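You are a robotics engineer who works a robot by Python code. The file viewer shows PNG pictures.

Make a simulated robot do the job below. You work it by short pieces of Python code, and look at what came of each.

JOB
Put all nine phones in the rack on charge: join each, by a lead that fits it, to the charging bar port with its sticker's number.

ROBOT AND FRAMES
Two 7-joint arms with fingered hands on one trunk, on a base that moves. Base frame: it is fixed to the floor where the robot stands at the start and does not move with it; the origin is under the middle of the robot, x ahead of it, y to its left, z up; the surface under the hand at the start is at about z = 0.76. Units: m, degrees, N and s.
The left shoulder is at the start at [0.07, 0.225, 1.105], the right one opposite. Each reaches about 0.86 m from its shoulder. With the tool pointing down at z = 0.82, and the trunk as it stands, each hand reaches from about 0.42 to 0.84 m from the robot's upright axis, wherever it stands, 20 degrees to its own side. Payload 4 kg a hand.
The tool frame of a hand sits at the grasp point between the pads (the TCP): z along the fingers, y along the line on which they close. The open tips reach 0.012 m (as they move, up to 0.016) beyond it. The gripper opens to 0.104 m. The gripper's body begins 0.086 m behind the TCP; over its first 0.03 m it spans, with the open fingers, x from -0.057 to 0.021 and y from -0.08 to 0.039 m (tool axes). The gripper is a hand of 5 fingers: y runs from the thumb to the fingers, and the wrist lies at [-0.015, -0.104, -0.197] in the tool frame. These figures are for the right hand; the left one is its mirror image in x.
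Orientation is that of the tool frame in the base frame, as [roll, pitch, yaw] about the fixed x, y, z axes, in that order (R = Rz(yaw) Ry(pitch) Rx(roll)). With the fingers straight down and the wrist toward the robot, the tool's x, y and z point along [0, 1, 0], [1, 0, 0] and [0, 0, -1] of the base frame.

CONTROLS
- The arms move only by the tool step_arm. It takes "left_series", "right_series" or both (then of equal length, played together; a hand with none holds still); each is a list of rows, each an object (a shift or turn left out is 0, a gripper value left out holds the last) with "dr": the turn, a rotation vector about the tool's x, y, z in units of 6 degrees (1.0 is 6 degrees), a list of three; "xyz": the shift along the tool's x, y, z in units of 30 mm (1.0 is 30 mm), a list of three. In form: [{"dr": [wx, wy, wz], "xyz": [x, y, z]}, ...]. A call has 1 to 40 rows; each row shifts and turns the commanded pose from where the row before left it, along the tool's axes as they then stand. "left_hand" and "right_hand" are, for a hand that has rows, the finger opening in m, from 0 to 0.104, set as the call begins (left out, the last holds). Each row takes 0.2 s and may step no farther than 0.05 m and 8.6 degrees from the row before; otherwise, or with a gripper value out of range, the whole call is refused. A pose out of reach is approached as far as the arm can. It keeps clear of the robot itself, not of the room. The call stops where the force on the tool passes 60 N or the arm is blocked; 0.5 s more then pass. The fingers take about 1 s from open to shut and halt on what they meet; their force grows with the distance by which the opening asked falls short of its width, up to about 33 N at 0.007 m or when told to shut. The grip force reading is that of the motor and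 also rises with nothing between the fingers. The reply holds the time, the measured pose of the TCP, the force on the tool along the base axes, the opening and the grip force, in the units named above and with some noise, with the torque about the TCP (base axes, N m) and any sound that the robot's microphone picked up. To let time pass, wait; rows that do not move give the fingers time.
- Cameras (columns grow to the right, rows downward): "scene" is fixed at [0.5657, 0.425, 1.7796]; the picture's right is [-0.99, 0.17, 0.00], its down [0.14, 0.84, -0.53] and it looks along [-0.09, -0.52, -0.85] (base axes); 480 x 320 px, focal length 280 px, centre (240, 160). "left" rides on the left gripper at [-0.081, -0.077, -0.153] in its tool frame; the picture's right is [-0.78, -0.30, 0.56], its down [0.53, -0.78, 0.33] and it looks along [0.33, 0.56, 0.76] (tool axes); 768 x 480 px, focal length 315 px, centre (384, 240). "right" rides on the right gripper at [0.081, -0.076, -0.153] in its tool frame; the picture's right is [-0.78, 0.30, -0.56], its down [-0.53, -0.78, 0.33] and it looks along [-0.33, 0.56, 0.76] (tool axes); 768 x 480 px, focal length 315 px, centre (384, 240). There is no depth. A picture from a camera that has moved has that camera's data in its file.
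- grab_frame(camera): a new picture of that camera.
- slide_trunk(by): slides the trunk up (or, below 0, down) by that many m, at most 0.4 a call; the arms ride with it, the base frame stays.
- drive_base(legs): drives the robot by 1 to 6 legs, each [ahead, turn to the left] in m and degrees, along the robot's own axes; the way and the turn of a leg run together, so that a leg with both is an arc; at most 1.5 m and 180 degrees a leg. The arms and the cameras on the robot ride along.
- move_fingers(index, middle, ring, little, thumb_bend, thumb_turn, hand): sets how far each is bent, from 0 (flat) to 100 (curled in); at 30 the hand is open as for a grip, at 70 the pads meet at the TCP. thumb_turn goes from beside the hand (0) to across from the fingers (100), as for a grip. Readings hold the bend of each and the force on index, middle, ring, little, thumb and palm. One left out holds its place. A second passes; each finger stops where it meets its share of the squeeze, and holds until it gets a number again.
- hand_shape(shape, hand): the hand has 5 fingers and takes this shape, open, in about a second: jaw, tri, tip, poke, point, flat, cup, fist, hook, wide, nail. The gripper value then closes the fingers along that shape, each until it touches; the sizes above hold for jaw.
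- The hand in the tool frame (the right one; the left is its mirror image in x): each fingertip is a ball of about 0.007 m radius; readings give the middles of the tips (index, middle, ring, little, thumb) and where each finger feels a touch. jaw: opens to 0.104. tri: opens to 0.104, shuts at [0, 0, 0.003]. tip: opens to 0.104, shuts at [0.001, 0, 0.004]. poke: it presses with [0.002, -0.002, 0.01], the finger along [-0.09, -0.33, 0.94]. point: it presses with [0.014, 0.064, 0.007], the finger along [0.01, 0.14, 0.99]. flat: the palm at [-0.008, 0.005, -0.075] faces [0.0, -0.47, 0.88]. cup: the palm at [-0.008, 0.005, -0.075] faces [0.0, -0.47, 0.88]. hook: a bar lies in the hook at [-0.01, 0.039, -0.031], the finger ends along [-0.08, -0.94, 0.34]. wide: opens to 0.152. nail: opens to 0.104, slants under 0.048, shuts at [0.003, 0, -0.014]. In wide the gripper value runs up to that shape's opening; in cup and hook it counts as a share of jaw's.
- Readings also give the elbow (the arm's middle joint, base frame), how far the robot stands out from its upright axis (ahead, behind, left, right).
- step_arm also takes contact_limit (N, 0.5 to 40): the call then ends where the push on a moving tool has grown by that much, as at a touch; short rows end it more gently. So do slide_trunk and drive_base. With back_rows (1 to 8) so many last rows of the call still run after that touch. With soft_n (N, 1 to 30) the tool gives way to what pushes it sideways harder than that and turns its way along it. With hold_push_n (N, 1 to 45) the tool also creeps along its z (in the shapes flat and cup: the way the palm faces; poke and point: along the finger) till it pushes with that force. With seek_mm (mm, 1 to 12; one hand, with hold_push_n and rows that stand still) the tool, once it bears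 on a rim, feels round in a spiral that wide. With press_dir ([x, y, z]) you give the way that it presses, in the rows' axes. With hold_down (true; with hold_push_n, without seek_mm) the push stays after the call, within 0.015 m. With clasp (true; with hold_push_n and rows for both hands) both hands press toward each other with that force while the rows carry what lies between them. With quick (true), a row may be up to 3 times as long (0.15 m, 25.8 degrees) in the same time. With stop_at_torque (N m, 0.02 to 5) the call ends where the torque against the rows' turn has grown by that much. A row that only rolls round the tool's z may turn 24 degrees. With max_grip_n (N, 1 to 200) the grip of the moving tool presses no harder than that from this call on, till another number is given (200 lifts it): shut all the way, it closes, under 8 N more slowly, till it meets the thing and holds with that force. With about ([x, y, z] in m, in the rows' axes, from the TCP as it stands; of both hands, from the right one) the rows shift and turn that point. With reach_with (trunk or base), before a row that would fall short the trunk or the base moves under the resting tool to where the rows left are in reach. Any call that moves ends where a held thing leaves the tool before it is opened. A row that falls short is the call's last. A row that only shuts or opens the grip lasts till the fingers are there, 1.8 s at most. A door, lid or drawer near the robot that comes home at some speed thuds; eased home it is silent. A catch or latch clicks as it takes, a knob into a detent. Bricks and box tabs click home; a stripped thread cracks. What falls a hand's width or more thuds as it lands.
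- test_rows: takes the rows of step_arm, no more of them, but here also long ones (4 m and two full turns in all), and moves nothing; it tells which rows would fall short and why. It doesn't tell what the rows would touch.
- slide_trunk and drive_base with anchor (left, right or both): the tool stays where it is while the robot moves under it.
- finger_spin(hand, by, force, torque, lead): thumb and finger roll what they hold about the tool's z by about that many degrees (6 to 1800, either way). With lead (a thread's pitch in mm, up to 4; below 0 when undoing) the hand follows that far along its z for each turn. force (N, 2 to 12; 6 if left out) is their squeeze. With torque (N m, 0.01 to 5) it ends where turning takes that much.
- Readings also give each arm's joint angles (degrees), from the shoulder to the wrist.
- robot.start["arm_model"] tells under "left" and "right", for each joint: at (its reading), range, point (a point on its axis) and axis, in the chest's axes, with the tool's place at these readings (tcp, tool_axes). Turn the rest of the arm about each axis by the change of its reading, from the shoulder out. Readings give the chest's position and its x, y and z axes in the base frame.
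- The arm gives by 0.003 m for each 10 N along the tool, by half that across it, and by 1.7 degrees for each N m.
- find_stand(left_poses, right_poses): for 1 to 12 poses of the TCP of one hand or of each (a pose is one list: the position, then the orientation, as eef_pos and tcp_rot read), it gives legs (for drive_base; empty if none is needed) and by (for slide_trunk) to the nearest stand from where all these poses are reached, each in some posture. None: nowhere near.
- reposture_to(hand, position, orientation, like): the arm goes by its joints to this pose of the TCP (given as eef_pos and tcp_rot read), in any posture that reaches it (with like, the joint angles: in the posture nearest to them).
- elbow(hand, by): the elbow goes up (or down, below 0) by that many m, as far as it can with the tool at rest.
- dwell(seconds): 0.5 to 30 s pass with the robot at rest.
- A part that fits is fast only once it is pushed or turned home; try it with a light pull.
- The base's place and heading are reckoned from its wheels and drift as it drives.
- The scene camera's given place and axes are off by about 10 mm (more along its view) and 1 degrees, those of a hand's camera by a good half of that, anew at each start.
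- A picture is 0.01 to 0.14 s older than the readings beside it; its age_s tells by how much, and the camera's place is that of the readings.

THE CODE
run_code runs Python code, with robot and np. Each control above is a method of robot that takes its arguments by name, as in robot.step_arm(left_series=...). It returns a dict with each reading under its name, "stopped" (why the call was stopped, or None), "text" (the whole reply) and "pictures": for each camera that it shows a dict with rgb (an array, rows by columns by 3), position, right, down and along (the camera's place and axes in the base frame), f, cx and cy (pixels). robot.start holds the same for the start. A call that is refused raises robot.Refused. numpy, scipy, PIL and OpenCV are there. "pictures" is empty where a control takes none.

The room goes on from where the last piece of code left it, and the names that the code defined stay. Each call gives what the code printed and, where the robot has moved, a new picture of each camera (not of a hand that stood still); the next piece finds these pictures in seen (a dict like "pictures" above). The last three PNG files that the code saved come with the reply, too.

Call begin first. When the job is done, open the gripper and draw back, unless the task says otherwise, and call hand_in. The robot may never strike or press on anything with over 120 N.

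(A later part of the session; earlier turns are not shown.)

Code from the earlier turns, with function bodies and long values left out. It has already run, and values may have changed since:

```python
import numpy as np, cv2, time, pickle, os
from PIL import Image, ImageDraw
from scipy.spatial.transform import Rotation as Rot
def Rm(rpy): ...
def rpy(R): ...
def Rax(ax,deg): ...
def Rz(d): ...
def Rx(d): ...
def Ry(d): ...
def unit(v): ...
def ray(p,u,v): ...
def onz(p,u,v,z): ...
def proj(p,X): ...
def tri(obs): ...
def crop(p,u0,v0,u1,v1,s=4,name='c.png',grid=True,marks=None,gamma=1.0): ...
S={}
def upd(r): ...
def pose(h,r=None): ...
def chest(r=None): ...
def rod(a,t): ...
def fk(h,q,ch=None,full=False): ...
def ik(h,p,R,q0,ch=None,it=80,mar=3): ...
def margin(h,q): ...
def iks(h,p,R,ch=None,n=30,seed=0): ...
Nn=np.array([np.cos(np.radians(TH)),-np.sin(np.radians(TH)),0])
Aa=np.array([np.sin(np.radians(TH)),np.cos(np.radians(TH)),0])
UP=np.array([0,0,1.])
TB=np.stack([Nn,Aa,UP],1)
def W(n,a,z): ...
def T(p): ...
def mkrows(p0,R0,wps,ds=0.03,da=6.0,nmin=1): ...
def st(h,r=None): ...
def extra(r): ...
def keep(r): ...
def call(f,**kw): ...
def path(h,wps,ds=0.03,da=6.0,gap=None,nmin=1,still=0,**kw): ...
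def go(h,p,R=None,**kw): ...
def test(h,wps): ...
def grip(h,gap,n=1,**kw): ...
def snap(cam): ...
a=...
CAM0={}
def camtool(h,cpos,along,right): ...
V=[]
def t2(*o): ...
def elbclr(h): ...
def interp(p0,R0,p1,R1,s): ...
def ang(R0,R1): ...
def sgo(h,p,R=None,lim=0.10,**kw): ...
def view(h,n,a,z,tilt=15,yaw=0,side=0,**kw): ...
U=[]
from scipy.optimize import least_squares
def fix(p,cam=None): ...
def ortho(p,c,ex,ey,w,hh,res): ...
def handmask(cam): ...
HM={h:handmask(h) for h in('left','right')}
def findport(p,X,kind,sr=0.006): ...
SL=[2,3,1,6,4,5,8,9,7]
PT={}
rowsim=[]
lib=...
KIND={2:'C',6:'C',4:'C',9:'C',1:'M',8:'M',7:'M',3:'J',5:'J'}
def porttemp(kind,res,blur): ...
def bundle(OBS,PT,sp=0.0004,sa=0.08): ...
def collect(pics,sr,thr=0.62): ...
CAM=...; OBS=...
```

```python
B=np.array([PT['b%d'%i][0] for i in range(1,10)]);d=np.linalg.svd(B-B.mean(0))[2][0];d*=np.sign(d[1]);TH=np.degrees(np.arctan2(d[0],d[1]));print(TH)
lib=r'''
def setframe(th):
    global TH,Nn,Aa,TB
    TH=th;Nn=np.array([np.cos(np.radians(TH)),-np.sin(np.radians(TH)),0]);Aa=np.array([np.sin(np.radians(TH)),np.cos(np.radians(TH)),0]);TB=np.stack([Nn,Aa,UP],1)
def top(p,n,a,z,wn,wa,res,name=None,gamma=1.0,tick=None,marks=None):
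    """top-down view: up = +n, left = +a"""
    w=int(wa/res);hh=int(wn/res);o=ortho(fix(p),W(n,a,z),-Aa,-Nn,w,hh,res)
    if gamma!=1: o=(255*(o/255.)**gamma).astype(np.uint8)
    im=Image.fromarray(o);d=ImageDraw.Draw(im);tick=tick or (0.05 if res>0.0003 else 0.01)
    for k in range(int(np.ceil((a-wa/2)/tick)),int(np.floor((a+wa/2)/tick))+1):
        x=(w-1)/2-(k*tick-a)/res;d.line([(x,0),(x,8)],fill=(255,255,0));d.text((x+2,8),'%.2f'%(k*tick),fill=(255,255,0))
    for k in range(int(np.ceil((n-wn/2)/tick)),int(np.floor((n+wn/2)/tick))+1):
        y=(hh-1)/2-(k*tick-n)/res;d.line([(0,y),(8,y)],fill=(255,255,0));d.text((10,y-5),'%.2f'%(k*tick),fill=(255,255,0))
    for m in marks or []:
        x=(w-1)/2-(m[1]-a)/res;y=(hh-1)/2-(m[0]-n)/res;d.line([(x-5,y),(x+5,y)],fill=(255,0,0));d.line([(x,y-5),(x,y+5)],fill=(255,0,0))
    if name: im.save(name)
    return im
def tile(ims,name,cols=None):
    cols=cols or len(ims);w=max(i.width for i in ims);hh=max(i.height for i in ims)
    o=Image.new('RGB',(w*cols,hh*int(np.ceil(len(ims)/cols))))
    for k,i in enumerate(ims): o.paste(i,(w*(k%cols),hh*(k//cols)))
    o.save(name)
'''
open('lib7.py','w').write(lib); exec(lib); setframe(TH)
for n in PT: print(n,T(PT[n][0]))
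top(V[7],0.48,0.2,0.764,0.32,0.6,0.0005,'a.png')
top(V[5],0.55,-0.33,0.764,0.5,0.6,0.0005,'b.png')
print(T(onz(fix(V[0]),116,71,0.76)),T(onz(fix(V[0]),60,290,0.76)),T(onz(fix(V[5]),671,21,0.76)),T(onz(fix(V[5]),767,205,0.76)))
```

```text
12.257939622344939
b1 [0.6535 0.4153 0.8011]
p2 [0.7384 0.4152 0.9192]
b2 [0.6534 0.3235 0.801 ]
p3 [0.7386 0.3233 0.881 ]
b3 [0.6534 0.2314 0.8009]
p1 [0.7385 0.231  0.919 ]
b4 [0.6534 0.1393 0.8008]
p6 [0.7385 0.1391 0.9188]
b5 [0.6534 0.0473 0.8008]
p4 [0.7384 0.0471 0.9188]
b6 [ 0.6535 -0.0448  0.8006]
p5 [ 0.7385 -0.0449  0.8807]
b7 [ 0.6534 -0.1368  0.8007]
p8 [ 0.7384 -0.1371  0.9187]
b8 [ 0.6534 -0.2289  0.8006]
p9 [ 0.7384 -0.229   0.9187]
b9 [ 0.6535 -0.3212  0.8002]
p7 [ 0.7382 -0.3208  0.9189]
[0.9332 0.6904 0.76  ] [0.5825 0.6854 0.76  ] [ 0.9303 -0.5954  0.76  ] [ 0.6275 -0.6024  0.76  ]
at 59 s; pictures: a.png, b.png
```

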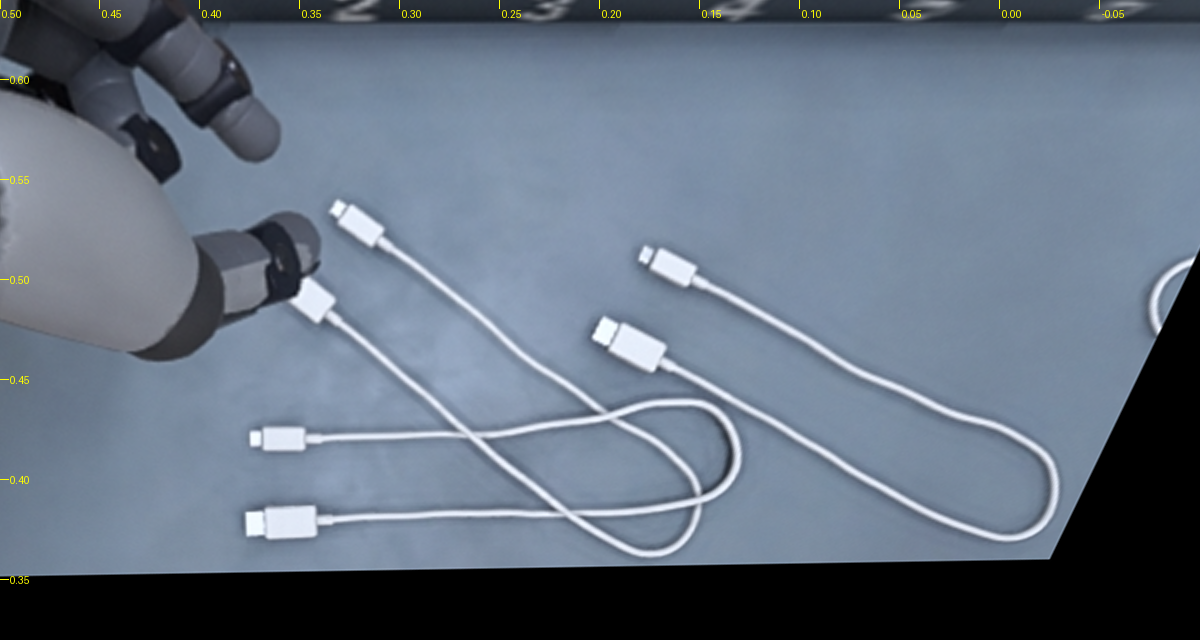

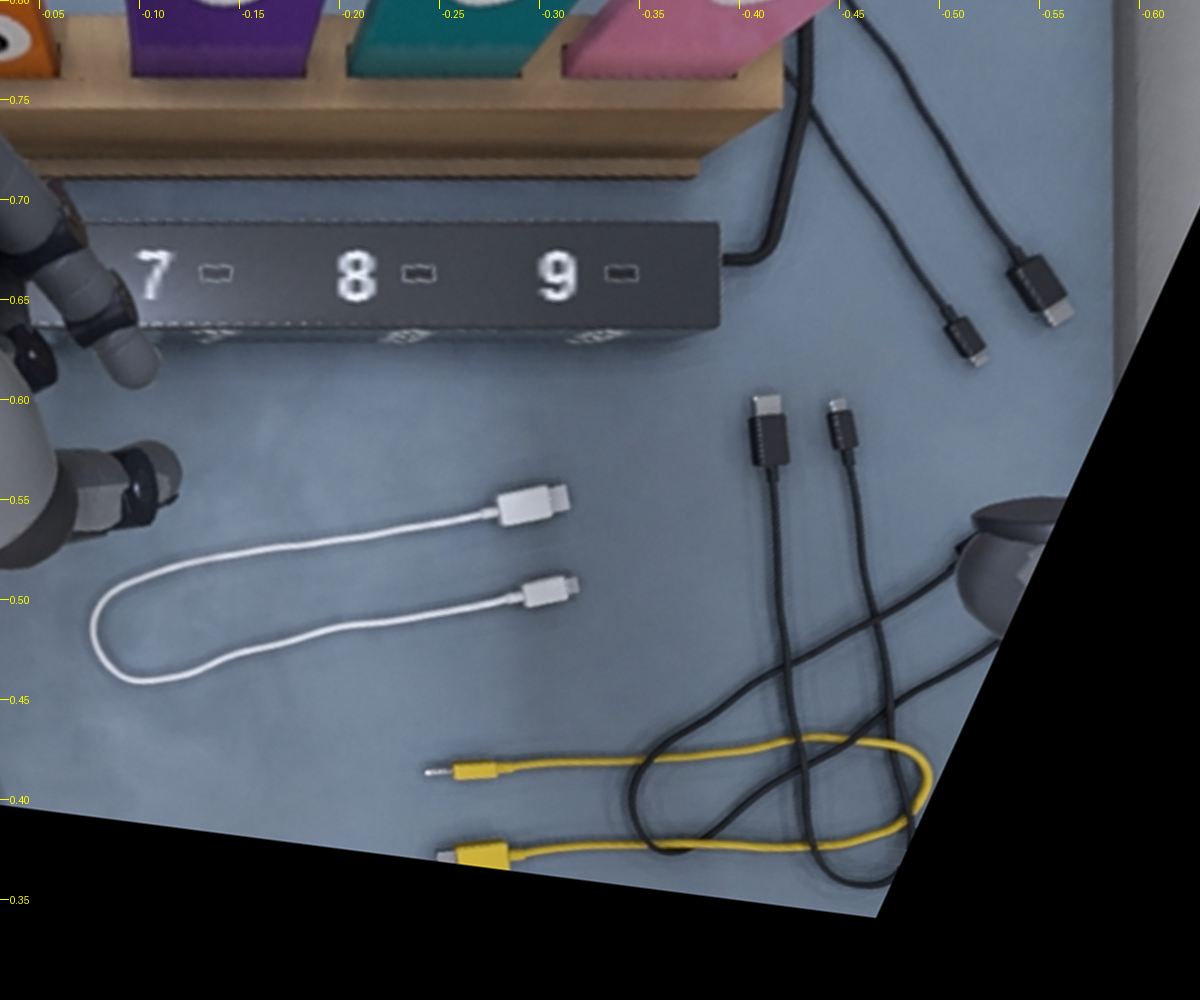

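```python
lib=r'''
WL,WR,WB,FE=0.683,-0.592,0.931,0.342
HS=np.array([(0,-0.022,0.002,.007),(0,-0.033,-0.018,.011),(0,-0.04,-0.05,.024),(0,-0.04,-0.085,.026),
 (0,0.02,0.003,.007),(0.003,0.033,-0.02,.01),(0.006,0.038,-0.045,.011),(0.008,0.03,-0.075,.014),
 (-0.011,0.02,-0.042,.014),(-0.028,0.018,-0.049,.014),(-0.043,0.012,-0.058,.014),
 (-0.035,0.01,-0.088,.024),(-0.005,0.012,-0.09,.028),(-0.015,-0.025,-0.11,.04),(-0.015,-0.06,-0.14,.045),(0.086,-0.08,-0.162,.025),(0.045,-0.08,-0.16,.02)])
def spheres(h,q,ch=None):
    p,R,pts,axs=fk(h,q,ch,True)
    hs=HS[:,:3]*[-1 if h=='left' else 1,1,1]
    C=[pts[1]+(pts[3]-pts[1])*s for s in(0.4,0.6,0.8,1)]+[pts[3]+(pts[5]-pts[3])*s for s in(0.2,0.4,0.6,0.8,1)]
    return np.vstack([C,p+hs@R.T]),np.r_[[0.06]*4,[0.055]*2,[0.05]*3,HS[:,3]]
OFF=np.zeros(3)
BOX={'table':((FE,WR,0.70),(WB,WL,0.76)),'bar':((0.629,-0.372,0.76),(0.678,0.468,0.801)),'rack':((0.70,-0.38,0.76),(0.777,0.472,0.83)),'phones':((0.731,-0.36,0.8),(0.746,0.455,0.92))}
def boxd(C,lo,hi):
    d=np.maximum(np.array(lo)-C,C-np.array(hi));return np.linalg.norm(np.maximum(d,0),axis=1)+np.minimum(d.max(1),0)
def clear(h,q,ch=None,other=None,tips=True):
    C,r=spheres(h,q,ch);Ct=C@TB-OFF;out={}
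    for k,(lo,hi) in BOX.items():
        d=boxd(Ct,lo,hi)-r
        if not tips: d[[9,10,13,14]]=1
        out[k]=d.min()
    out['wall']=min((WL-Ct[:,1]-r).min(),(Ct[:,1]-WR-r).min(),(WB-Ct[:,0]-r).min())
    c,Cx=ch if ch is not None else chest();Cc=(C-c)@Cx
    out['body']=min((boxd(Cc,(-0.12,-0.13,-0.25),(0.14,0.13,0.40))-r)[3:].min(),(boxd(Cc,(-0.15,-0.08,-1),(0.05,0.08,0))-r)[2:].min())
    if other is not None:
        C2,r2=spheres('left' if h=='right' else 'right',other,ch)
        out['other']=(np.linalg.norm(C[:,None]-C2[None],axis=2)-r[:,None]-r2[None]).min()
    return out
def oth(h): return 'left' if h=='right' else 'right'
def Q(h): return np.array(S[h+'_joint angles'],float)
def score(h,q,ch=None,other=None):
    c=clear(h,q,ch,other,tips=False)
    return min(margin(h,q).min()/25,c['wall']/0.07,c['body']/0.05,c.get('other',1)/0.08,min(c['table'],c['bar'],c['rack'],c['phones'])/0.01,1.5)
def best(h,p,R,ch=None,other=None,n=24,near=None):
    qs=iks(h,p,R,ch,n)
    if near is not None:
        q,ok=ik(h,p,R,near,ch)
        if ok: qs.append(q)
    if not qs: return None,-9
    sc=[score(h,q,ch,other)-(0 if near is None else np.abs(q-near).max()/200) for q in qs];i=int(np.argmax(sc))
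    return qs[i],score(h,qs[i],ch,other)
def fmt(c): return {k:round(float(v),3) for k,v in c.items()}
def hdir(az): return W(np.cos(np.radians(az)),np.sin(np.radians(az)),0)
def pickR(h,az,tilt=45):
    """plug tip points along azimuth az (0 = +n, 90 = +a); tilt>0: index side down, fingers lean to the tip"""
    d=hdir(az);t=np.radians(tilt);z=d*np.sin(t)-UP*np.cos(t)
    idx=-d*np.cos(t)-UP*np.sin(t);x=idx if h=='right' else -idx
    return np.stack([x,np.cross(z,x),z],1)
def insR(h,az=0,tilt=45):
    """plug down after a pick with that tilt; the hand points along azimuth az"""
    d=hdir(az);t=np.radians(tilt);z=d*np.cos(t)-UP*np.sin(t)
    idx=d*np.sin(t)+UP*np.cos(t);x=idx if h=='right' else -idx
    return np.stack([x,np.cross(z,x),z],1)
'''
open('lib8.py','w').write(lib); exec(lib)
for h in('left','right'): print(h,fmt(clear(h,Q(h),other=Q(oth(h)))))
for nm,p,R in [('pickA',W(0.468,0.18,0.767),pickR('left',62)),('pickA2',W(0.38,0.355,0.767),pickR('left',90))]+[('b%d'%i,PT['b%d'%i][0]+[0,0,.02],insR('left')) for i in(1,2,4,6,9)]+[('p%d'%i,PT['p%d'%i][0]+[0,0,.02],insR('left')) for i in(2,6,4,9)]:
    q,s=best('left',p,R); print(nm,None if q is None else (q.round(),round(s,2),fmt(clear('left',q,tips=False))))
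```

```text
left {'table': 0.197, 'bar': 0.194, 'rack': 0.223, 'phones': 0.207, 'wall': 0.067, 'body': 0.317, 'other': 0.579}
right {'table': 0.203, 'bar': 0.164, 'rack': 0.166, 'phones': 0.124, 'wall': 0.026, 'body': 0.339, 'other': 0.579}
pickA (array([ 32.,  22., -66., 117., -14., -89.,  10.]), np.float64(1.03), {'table': 0.018, 'bar': 0.133, 'rack': 0.204, 'phones': 0.235, 'wall': 0.247, 'body': 0.108})
pickA2 (array([ -5.,   7., -17., 128., -35., -81., -16.]), np.float64(0.65), {'table': 0.018, 'bar': 0.2, 'rack': 0.271, 'phones': 0.302, 'wall': 0.319, 'body': 0.04})
b1 (array([ 38.,  15., -25.,  81., -18., -76., 113.]), 1.5, {'table': 0.058, 'bar': 0.03, 'rack': 0.062, 'phones': 0.089, 'wall': 0.219, 'body': 0.161})
b2 (array([ 40.,  11., -38.,  82., -19., -86., 123.]), np.float64(1.16), {'table': 0.058, 'bar': 0.03, 'rack': 0.062, 'phones': 0.089, 'wall': 0.268, 'body': 0.152})
b4 (array([ 46.,  -8., -52.,  70., 155.,  97., -44.]), np.float64(0.35), {'table': 0.057, 'bar': 0.03, 'rack': 0.062, 'phones': 0.089, 'wall': 0.268, 'body': 0.114})
b6 None
b9 None
p2 (array([ 67.,  17., -48.,  60.,   4., -78., 120.]), np.float64(1.47), {'table': 0.176, 'bar': 0.135, 'rack': 0.11, 'phones': 0.037, 'wall': 0.183, 'body': 0.232})
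p6 (array([ 75., -12., -64.,  46.,   3., -92., 139.]), np.float64(0.45), {'table': 0.175, 'bar': 0.134, 'rack': 0.11, 'phones': 0.037, 'wall': 0.183, 'body': 0.18})
p4 None
p9 None
at 59 s; pictures: none, as the robot has not moved
```

```python
lib=r'''
def jcheck(h,q0,q1,n=None,other=True):
    n=n or int(np.abs(q1-q0).max()/4)+2;m={}
    for s in np.linspace(0,1,n):
        c=clear(h,q0+(q1-q0)*s,other=Q(oth(h)) if other else None)
        for k in c: m[k]=min(m.get(k,9),c[k])
    return m
def jgo(h,q1,step=25,need=0.015,force=False):
    q0=Q(h);q1=np.array(q1,float);m=jcheck(h,q0,q1);c0=clear(h,q0,other=Q(oth(h)))
    bad={k:v for k,v in m.items() if v<min(need,c0[k]-0.002)}
    if bad and not force: raise RuntimeError('path not clear %s'%fmt(bad))
    n=int(np.ceil(np.abs(q1-q0).max()/step))
    for i in range(1,n+1):
        q=q0+(q1-q0)*i/n;p,R=fk(h,q)
        r=call(robot.reposture_to,hand=h,position=p.tolist(),orientation=rpy(R).tolist(),like=q.tolist())
        if r['stopped']: raise RuntimeError(r['stopped'])
        if np.abs(Q(h)-q).max()>12: print('  posture differs',Q(h),q.round())
    return r
'''
open('lib9.py','w').write(lib); exec(lib)
p,R=pose('right'); sgo('right',W(0.52,-0.13,1.05)); st('right')
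grip('left',0.035,3)
q,s=best('left',W(0.468,0.18,0.83),pickR('left',62),other=Q('right'),near=Q('left'));print(q.round(),s,fmt(jcheck('left',Q('left'),q)))
t0=time.time();jgo('left',q);st('left');print(time.time()-t0)
a=snap('left');crop(a,250,150,650,400,3,'a.png')
```

```text
right t 60.4 T [ 0.5657 -0.2326  0.9974] F [-0.3  0.3 -0.7] gap 0.019 ff [0.0, 0.0, 0.0, 0.1, 0.0, 0.1] q [-37.2, 103.2, 45.3, 108.3, 98.0, -66.5, 81.4] elb [ 0.25 -0.5   1.17] stop None
Traceback (most recent call last):
  File "code16", line 22, in <module>
    p,R=pose('right'); sgo('right',W(0.52,-0.13,1.05)); st('right')
                       ~~~^^^^^^^^^^^^^^^^^^^^^^^^^^^^
RuntimeError: elbow near wall
at 60 s; pictures: scene, right
```

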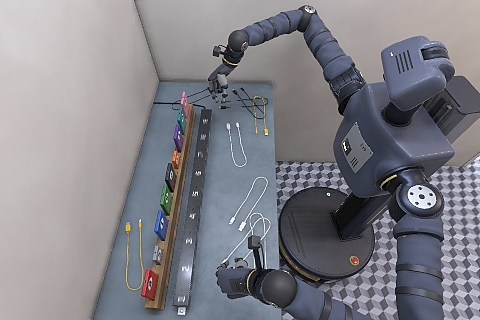

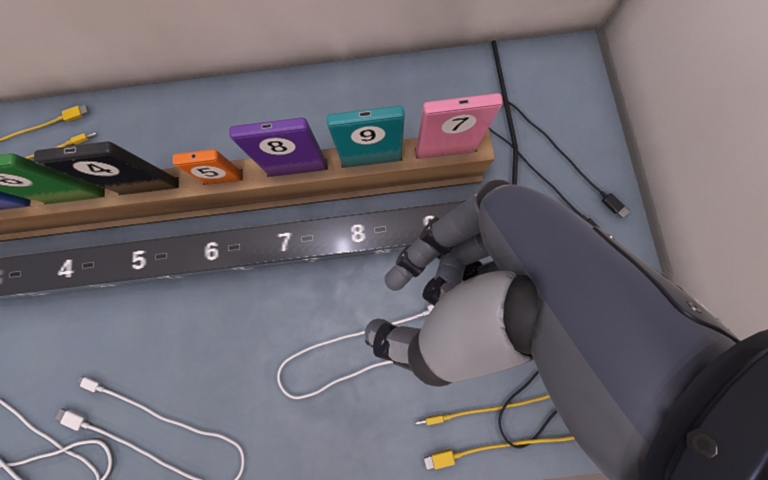

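```python
qr=np.array([-18,133,28,115,107,-45,85.]);print(T(fk('right',qr)[0]),fmt(jcheck('right',Q('right'),qr)))
jgo('right',qr);st('right')
grip('left',0.035,3)
q,s=best('left',W(0.468,0.18,0.83),pickR('left',62),other=Q('right'),near=Q('left'));print(q.round(),s,fmt(jcheck('left',Q('left'),q)))
```

```text
[ 0.5552 -0.1078  1.0796] {'table': 0.22, 'bar': 0.185, 'rack': 0.189, 'phones': 0.146, 'wall': 0.03, 'body': 0.23, 'other': 0.423}
right t 62.7 T [ 0.5549 -0.108   1.077 ] F [-0.1 -0.7 -0.2] gap 0.019 ff [0.0, 0.1, 0.1, 0.0, 0.1, 0.0] q [-18.0, 132.4, 28.2, 115.3, 106.6, -45.1, 85.1] elb [ 0.25 -0.42  1.32] stop None
[  79.   25. -104.  123.   17.  -95.   47.] 0.7897487894223866 {'table': 0.05, 'bar': 0.119, 'rack': 0.177, 'phones': 0.194, 'wall': 0.067, 'body': 0.143, 'other': 0.26}
at 64 s; pictures: scene, right, left
```

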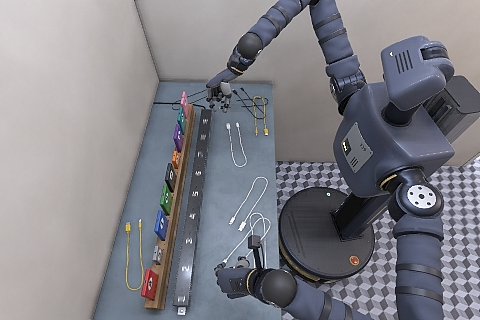

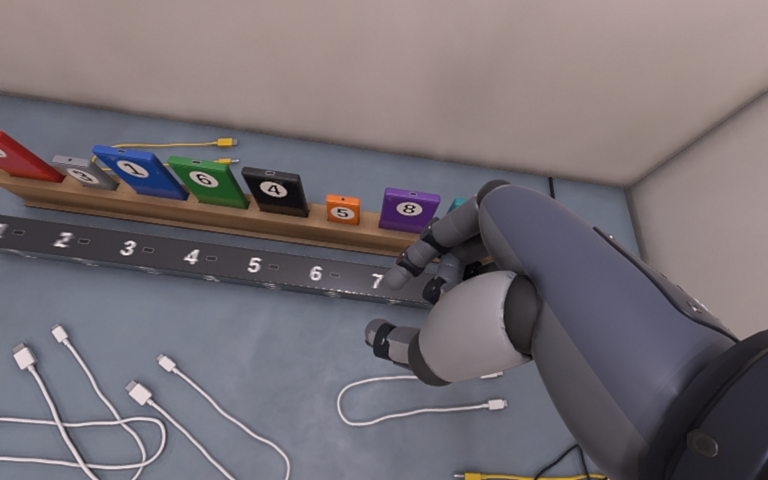

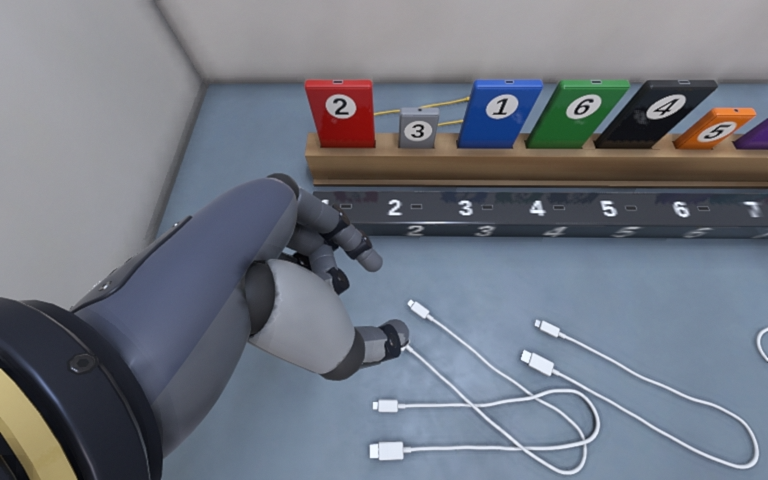

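```python
q,ok=ik('left',W(0.468,0.18,0.83),pickR('left',62),[45,22,-72,120,-5,-89,18]);print(q.round(),ok,fmt(jcheck('left',Q('left'),q)))
t0=time.time();jgo('left',q);call(robot.dwell,seconds=0.5);st('left');print(time.time()-t0)
a=snap('left');crop(a,400,200,768,460,3,'a.png');b=snap('right');crop(b,0,240,300,480,4,'b.png')
```

```text
[ 46.  24. -71. 123.  -2. -99.  15.] True {'table': 0.038, 'bar': 0.108, 'rack': 0.17, 'phones': 0.192, 'wall': 0.067, 'body': 0.132, 'other': 0.26}
left t 69.2 T [0.469  0.1791 0.8302] F [ 0.2 -0.  -0.1] gap 0.0327 ff [0.1, 0.0, 0.1, 0.0, 0.0, 0.0] q [44.7, 23.5, -69.8, 122.7, -2.8, -99.4, 14.0] elb [0.21 0.39 0.89] stop None
4.889177083969116
at 69 s; pictures: scene, left, a.png, b.png
```

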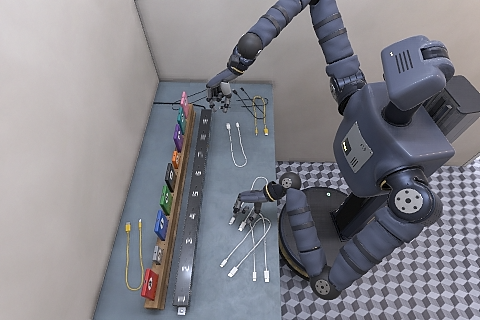

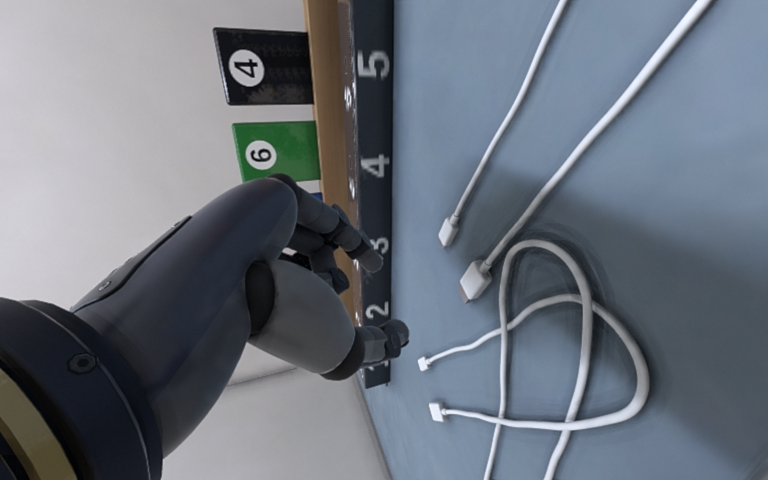

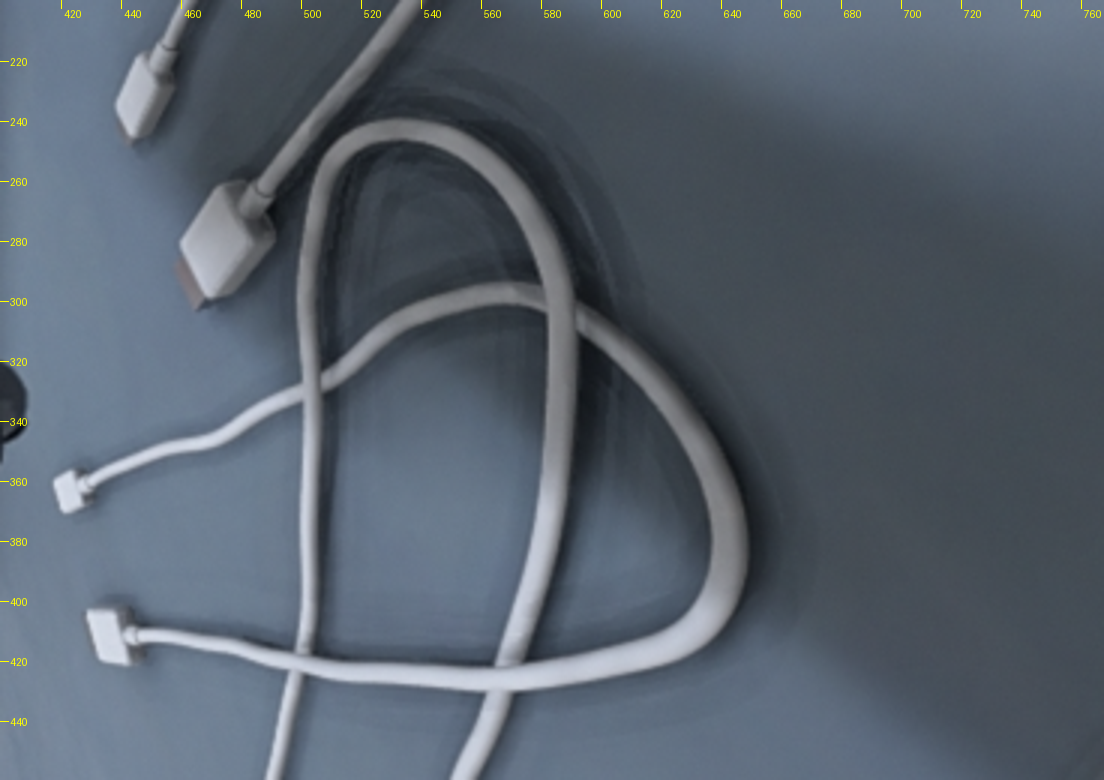

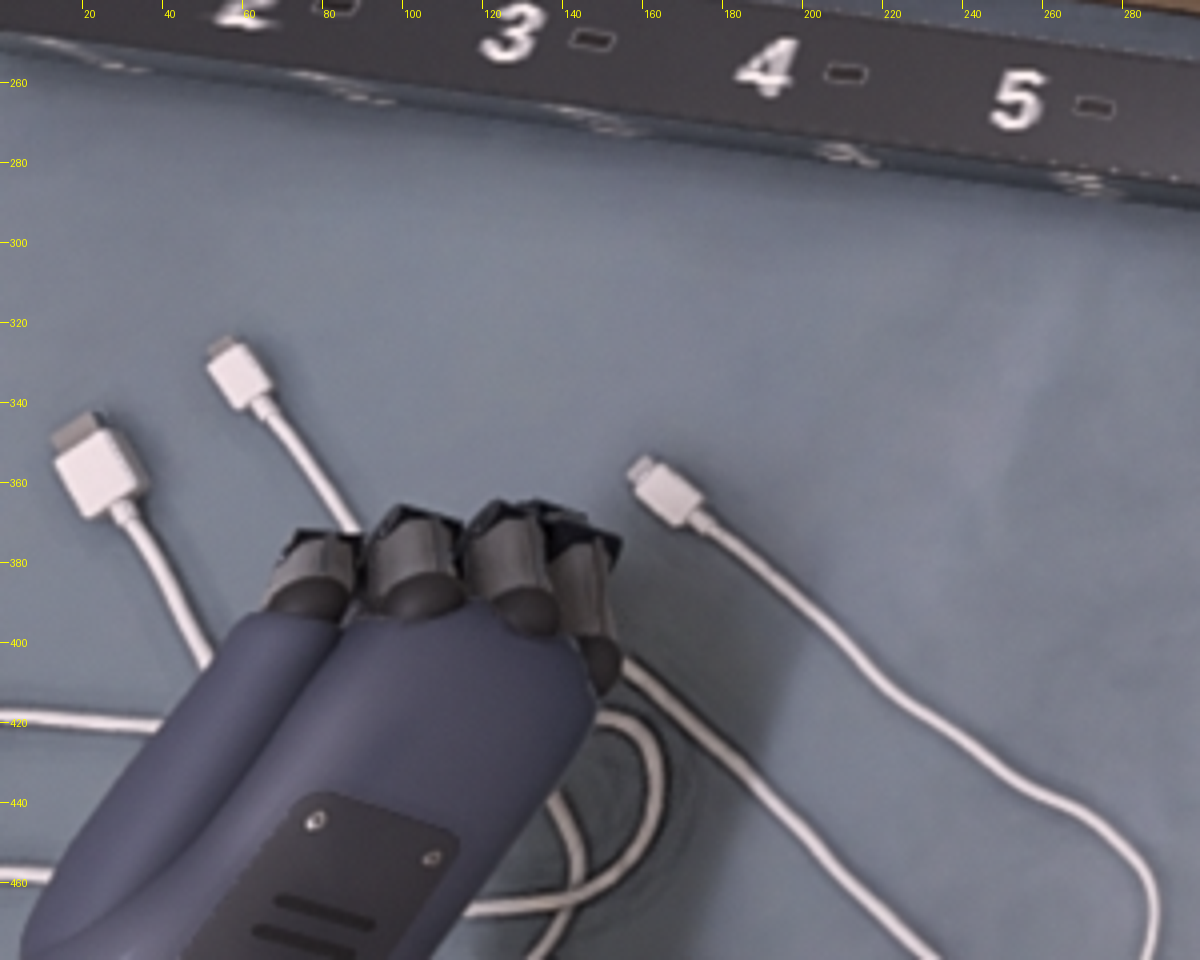

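```python
lib=r'''
# plug frame: x toward the tip, y across the width, z thickness; origin in the middle of the body
DIM={'A':[0.025,0.016,0.008,0.010,0.012,0.0045],'C':[0.021,0.012,0.0065,0.0065,0.0083,0.0026],'M':[0.020,0.011,0.007,0.0055,0.0069,0.002],'J':[0.022,0.008,0.008,0.014,0.0035,0.0035]}
def boxfaces(x0,x1,w,t):
    c=np.array([[x,y,z] for x in(x0,x1) for y in(-w/2,w/2) for z in(-t/2,t/2)])
    return [(c[i],np.array(n,float)) for i,n in [([0,1,3,2],(-1,0,0)),([4,5,7,6],(1,0,0)),([0,1,5,4],(0,-1,0)),([2,3,7,6],(0,1,0)),([0,2,6,4],(0,0,-1)),([1,3,7,5],(0,0,1))]]
def cylfaces(x0,x1,r,n=8):
    a=(np.arange(n+1)+0.5)*2*np.pi/n;r=r*1.04;y=r*np.cos(a);z=r*np.sin(a)
    F=[(np.array([[x0,y[i],z[i]],[x1,y[i],z[i]],[x1,y[i+1],z[i+1]],[x0,y[i+1],z[i+1]]]),unit([0,y[i]+y[i+1],z[i]+z[i+1]])) for i in range(n)]
    return F+[(np.stack([np.full(n,x),y[:n],z[:n]],1),np.array([s,0,0.])) for x,s in((x0,-1),(x1,1))]
def parts(kind,d=None):
    L,w,t,l2,w2,t2=d if d is not None else DIM[kind]
    return [cylfaces(-L/2-0.008,-L/2,0.0025),boxfaces(-L/2,L/2,w,t),cylfaces(L/2,L/2+l2,w2/2) if kind=='J' else boxfaces(L/2,L/2+l2,w2,t2)]
def visfaces(p,X,R,kind,d=None):
    P=parts(kind,d);cl=R.T@(p['position']-X);L=(d if d is not None else DIM[kind])[0]
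    order=[2,1,0] if cl[0]<-L/2 else([0,1,2] if cl[0]>L/2 else [0,2,1]);out=[]
    for k in order:
        for j,(c,n) in enumerate(P[k]):
            if (cl-c[0])@n>0: out.append((k,j,proj(p,X+c@R.T)))
    return out
def overlay(p,items,half=36,s=8,name=None,ctr=None,gamma=1.0,pts=None):
    p=fix(p) if p['cam']!='scene' else p;c=proj(p,items[0][0]) if ctr is None else ctr
    u0,v0=int(round(c[0]))-half,int(round(c[1]))-half
    im=crop(p,u0,v0,u0+2*half,v0+2*half,s,None,gamma=gamma,marks=None if pts is None else proj(p,np.array(pts)));d=ImageDraw.Draw(im)
    for X,R,kind in items:
        for k,j,uv in visfaces(p,X,R,kind):
            if k==0: continue
            q=[tuple((a-[u0,v0]+0.5)*s) for a in uv];d.line(q+q[:1],fill=(255,0,0) if k==1 else (0,255,0))
    if name: im.save(name)
    return im
def polycov(uv,gx,gy,soft):
    """soft coverage of a convex polygon"""
    e=np.roll(uv,-1,0)-uv;area=np.sum(uv[:,0]*e[:,1]-uv[:,1]*e[:,0]);sg=np.sign(area) or 1
    m=np.ones(gx.shape,np.float32)
    for a,b in zip(uv,e):
        l=np.hypot(*b)
        if l<1e-9: continue
        m*=np.clip(0.5+sg*((gy-a[1])*b[0]-(gx-a[0])*b[1])/l/soft,0,1)
    return m
def fitplug(pics,X0,R0,kind,free='xyzY',dims=False,masks=None,prior=None,verbose=True,frames=None,blurs=(2.0,0.8),dz=None):
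    """fit the plug model to pictures. free: letters of x y z (plug axes), R P Y. frames: per picture (p,R) that carries X0,R0"""
    ps=[fix(p) for p in pics];idx=['xyzRPY'.index(c) for c in free];SS=2
    frames=frames or [(np.zeros(3),np.eye(3))]*len(ps)
    def unpack(x):
        v=np.zeros(6);v[idx]=x[:len(idx)]
        d=np.array(DIM[kind])+(x[len(idx):]*1e-3 if dims else 0)
        return X0+R0@v[:3]*1e-3,R0@Rot.from_rotvec(v[3:]*0.05).as_matrix(),d
    x=np.zeros(len(idx)+(6 if dims else 0))
    for bl in blurs:
        X,R,d=unpack(x);G=[]
        for i,p in enumerate(ps):
            fp,fR=frames[i];uv=np.vstack([f[2] for f in visfaces(p,fp+fR@X,fR@R,kind,d)]);pad=int(3+2*bl)
            u0,v0=np.maximum(np.floor(uv.min(0)).astype(int)-pad-2,0);u1,v1=np.minimum(np.ceil(uv.max(0)).astype(int)+pad+3,[768,480])
            im=p['rgb'].astype(np.float32)
            if bl>0.9: im=cv2.GaussianBlur(im,(0,0),np.sqrt(bl**2-0.64))
            im=im[v0:v1,u0:u1];m=np.zeros(im.shape[:2],np.uint8)
            for f in visfaces(p,fp+fR@X,fR@R,kind,d):
                if f[0]>0: cv2.fillConvexPoly(m,np.round(f[2]-[u0,v0]).astype(np.int32),1)
            m=cv2.dilate(m,cv2.getStructuringElement(cv2.MORPH_ELLIPSE,(2*pad+1,)*2))>0
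            if masks is not None and masks[i] is not None: m&=~(masks[i][v0:v1,u0:u1]>0)
            gx,gy=np.meshgrid(u0+(np.arange((u1-u0)*SS)+0.5)/SS-0.5,v0+(np.arange((v1-v0)*SS)+0.5)/SS-0.5)
            G.append((im,m,gx.astype(np.float32),gy.astype(np.float32)))
        def res(x):
            X,R,d=unpack(x);out=[]
            for i,(p,(im,m,gx,gy)) in enumerate(zip(ps,G)):
                fp,fR=frames[i];F=visfaces(p,fp+fR@X,fR@R,kind,d);lay={};
                for k in dict.fromkeys(f[0] for f in F):
                    new={}
                    for f in F:
                        if f[0]==k:
                            key=(k,f[1] if(k==1 or(k==2 and kind!='J')) else 0);new[key]=new.get(key,0)+polycov(f[2],gx,gy,1/SS)
                    tot=np.clip(sum(new.values()),0,1)
                    for kk in lay: lay[kk]=lay[kk]*(1-tot)
                    lay.update(new)
                dn=lambda a:cv2.GaussianBlur(cv2.resize(a.astype(np.float32),im.shape[1::-1],interpolation=cv2.INTER_AREA),(0,0),bl)[m]
                A=[dn(a) for a in lay.values()];fg=np.clip(sum(A),0,1);bg=1-fg
                yy,xx=np.nonzero(m);xx=(xx-xx.mean())/20;yy=(yy-yy.mean())/20
                halo=cv2.GaussianBlur(cv2.resize(sum(lay.values()).astype(np.float32),im.shape[1::-1],interpolation=cv2.INTER_AREA),(0,0),bl+2)[m]*bg
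                A=np.stack(A+[bg,bg*xx,bg*yy,halo],1).astype(float);y=im[m].astype(float);y=y-y.mean(0)
                co=np.linalg.solve(A.T@A+np.diag([0.02]*(A.shape[1]-1)+[0.5]),A.T@y);out.append((A@co-y).ravel()/6)
            pr=x/(20 if prior is None else np.r_[prior,[20]*(len(x)-len(prior))])*3
            return np.concatenate(out+[pr])
        def jac(x):
            r0=res(x);return np.stack([(res(x+0.05*e)-r0)/0.05 for e in np.eye(len(x))],1)
        s=least_squares(res,x,jac,loss='soft_l1',max_nfev=20,xtol=1e-3,ftol=1e-4);x=s.x
    X,R,d=unpack(x)
    if verbose: print('fit',kind,dict(zip(free,np.round([v*(1 if c in'xyz' else 2.865) for c,v in zip(free,x)],1).tolist())),'rms',round(float(np.sqrt((s.fun**2).mean())*6),1),(d*1e3).round(1) if dims else '')
    return (X,R,d) if dims else (X,R)
def flatR(az): d=hdir(az);return np.stack([d,np.cross(UP,d),UP],1)
def azof(v): v=T(v);return np.degrees(np.arctan2(v[1],v[0]))
'''
open('lib10.py','w').write(lib); exec(lib)
t0=time.time()
vs=[V[0],V[1],V[4],V[7],a,U[0],U[1]]
XA,RA,dA=fitplug(vs,W(0.466,0.18,0.764),flatR(62),'A',dims=True);print(T(XA),azof(RA[:,0]))
XC,RC,dC=fitplug(vs,W(0.505,0.163,0.764),flatR(62),'C',dims=True);print(T(XC),azof(RC[:,0]));print(time.time()-t0)
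DIM['A']=list(dA);DIM['C']=list(dC)
tile([overlay(p,[(XA,RA,'A'),(XC,RC,'C')],40,6,ctr=proj(fix(p),(XA+XC)/2)) for p in vs],'a.png',4)
```

```text
fit A {'x': 2.8, 'y': 2.1, 'z': 2.7, 'Y': 0.5} rms 11.2 [24.6 16.1  3.  10.1 13.1  0.9]
[0.4654 0.1835 0.7667] 62.51957146519101
fit C {'x': 1.9, 'y': 0.6, 'z': 1.9, 'Y': 0.6} rms 10.8 [20.9 12.2  0.8  6.5  7.7  1.2]
[0.5054 0.165  0.7659] 62.61602083700038
16.83226466178894
at 69 s; pictures: a.png
```

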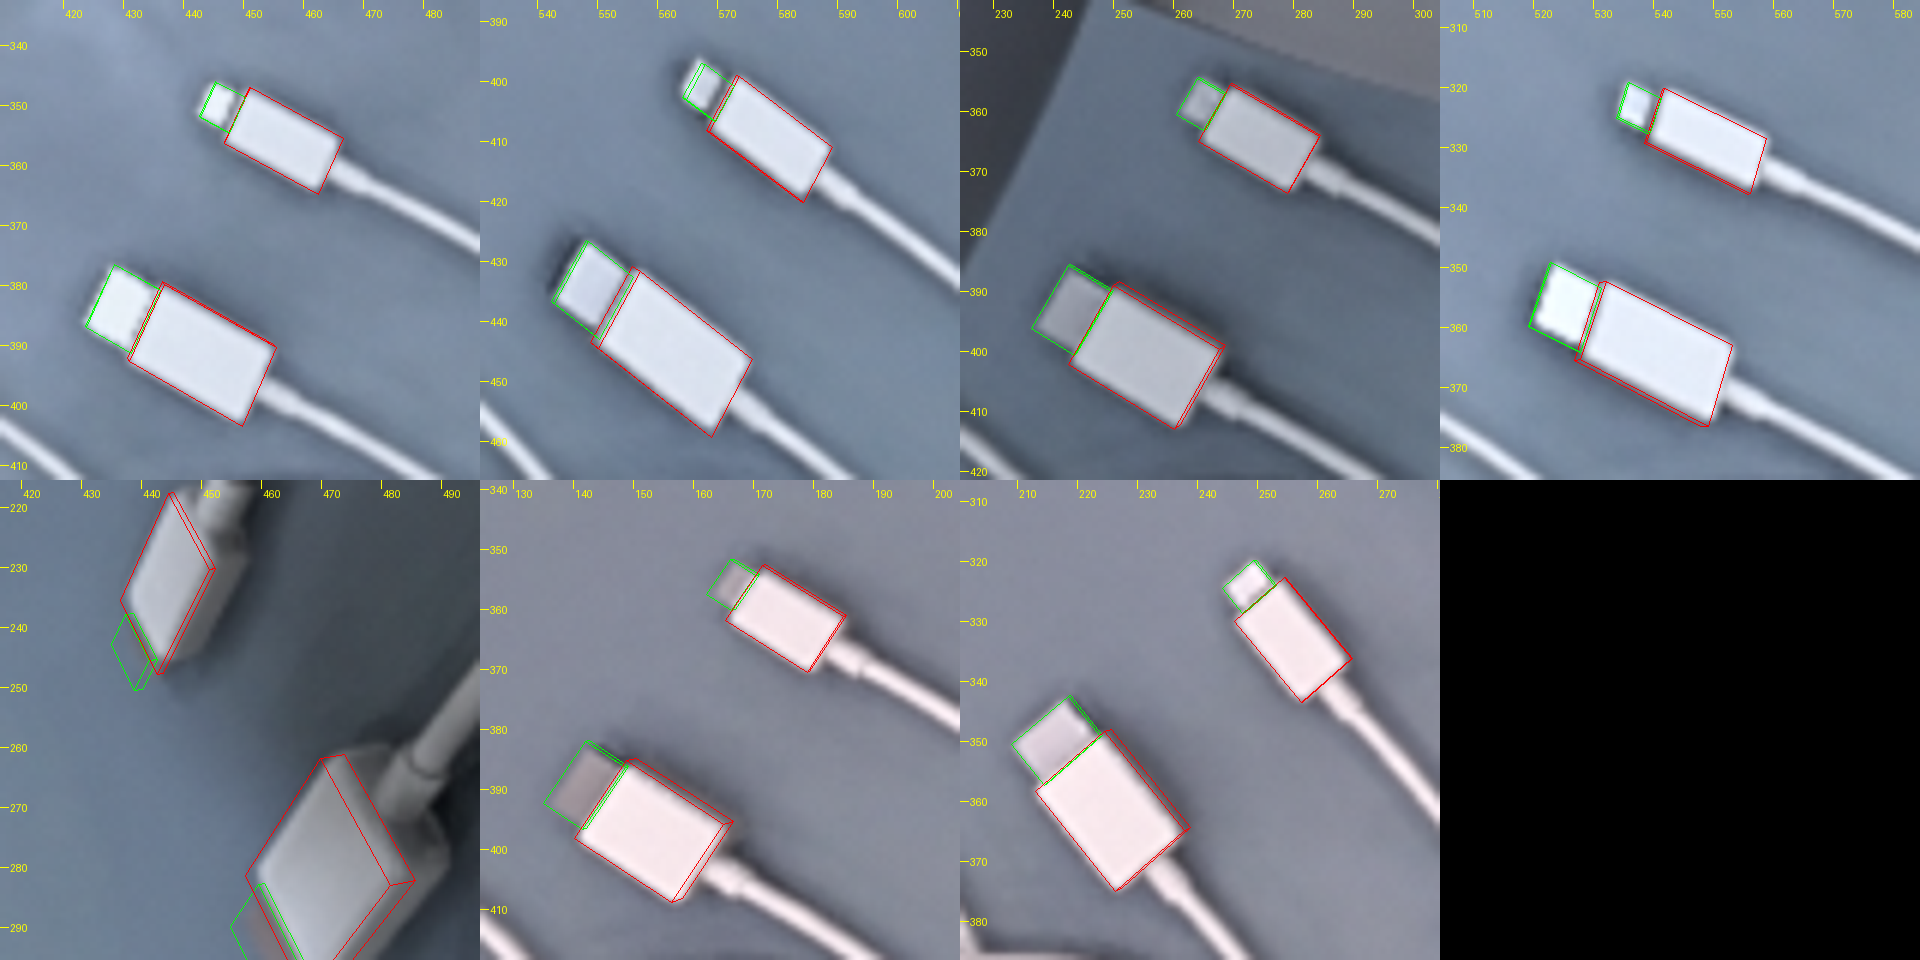

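```python
DIM['A']=[0.024,0.016,0.0085,0.0105,0.012,0.0045];DIM['C']=[0.021,0.012,0.007,0.0065,0.0083,0.0026]
lib=r'''
def ikpath(h,wps,q0=None,ds=0.02,da=5,other=True):
    """own IK along a straight path: gives joints and least clearances"""
    q=Q(h) if q0 is None else np.array(q0,float);p0,R0=fk(h,q);m={};qs=[];mm=999
    for p1,R1 in wps:
        n=int(max(1,np.linalg.norm(p1-p0)/ds,ang(R0,R1)/da))+1
        for s in np.linspace(0,1,n+1)[1:]:
            q,ok=ik(h,*interp(p0,R0,p1,R1,s),q,mar=1)
            if not ok: m['reach']=-1
            c=clear(h,q,other=Q(oth(h)) if other else None,tips=False);mm=min(mm,margin(h,q).min())
            for k in c: m[k]=min(m.get(k,9),c[k])
        qs.append(q);p0,R0=p1,R1
    m['jm']=mm
    return qs,m
'''
open('lib11.py','w').write(lib); exec(lib)
b2=PT['b2'][0];wps=[(W(0.47,0.2,0.88),pickR('left',62)),(W(0.6,0.33,0.89),insR('left')),(b2+[0,0,0.05],insR('left'))]
qs,m=ikpath('left',wps);print(np.round(qs),fmt(m));print(test('left',wps)[:100])
path('left',wps,still=2);st('left');V2=[snap('left')]
for pp,az,tl in [(W(0.62,0.38,0.86),25,55),(W(0.62,0.28,0.87),-20,35),(W(0.68,0.40,0.97),0,50)]:
    w=[(pp,insR('left',az,tl))];qs,m=ikpath('left',w);print(fmt(m))
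    if min(m.values())<0.01: continue
    path('left',w,still=2);st('left');V2.append(snap('left'))
tile([Image.fromarray(p['rgb']) for p in V2],'a.png',2)
```

```text
[[  49.   25.  -65.  127.    3. -103.   10.]
 [  33.    4.  -22.  101.  -28.  -94.  103.]
 [  37.    2.  -23.   85.  -29.  -85.  110.]] {'table': 0.077, 'bar': 0.058, 'rack': 0.075, 'phones': 0.089, 'wall': 0.216, 'body': 0.108, 'other': 0.217, 'jm': 11.559}
every row is in reach
left fingertips at the last pose, as now bent (base frame): [[0.716, 0.201, 0.
left t 75.6 T [0.6546 0.3238 0.8524] F [ 0.7  0.1 -0.2] gap 0.0327 ff [0.0, 0.0, 0.0, 0.0, 0.1, 0.1] q [41.2, 9.9, -34.3, 85.4, -19.9, -88.7, 118.6] elb [0.23 0.33 0.87] stop None
{'table': 0.089, 'bar': 0.064, 'rack': 0.079, 'phones': 0.09, 'wall': 0.266, 'body': 0.152, 'other': 0.276, 'jm': 5.784}
left t 77.3 T [0.6181 0.3798 0.8594] F [-0.2  0.5 -0.2] gap 0.0327 ff [0.1, 0.1, 0.0, 0.1, 0.0, 0.0] q [48.9, 5.3, -29.9, 73.8, -24.9, -109.4, 123.2] elb [0.27 0.31 0.9 ] stop None
{'table': 0.091, 'bar': 0.079, 'rack': 0.096, 'phones': 0.102, 'wall': 0.254, 'body': 0.149, 'other': 0.278, 'jm': 7.707}
left t 79.6 T [0.6199 0.2793 0.8694] F [ 0.1 -0.4 -0. ] gap 0.0327 ff [0.0, 0.0, 0.1, 0.0, 0.0, 0.1] q [31.0, 18.9, -33.7, 103.9, -11.0, -74.0, 113.2] elb [0.18 0.37 0.84] stop None
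{'table': 0.101, 'bar': 0.086, 'rack': 0.11, 'phones': 0.096, 'wall': 0.234, 'body': 0.163, 'other': 0.312, 'jm': 20.195}
left t 81.6 T [0.6798 0.401  0.9717] F [ 0.4  0.4 -0.1] gap 0.0327 ff [0.0, 0.0, 0.0, 0.0, 0.1, 0.1] q [58.5, 14.0, -29.1, 77.5, -7.3, -94.6, 104.8] elb [0.28 0.36 0.95] stop None
at 82 s; pictures: scene, left, a.png
```

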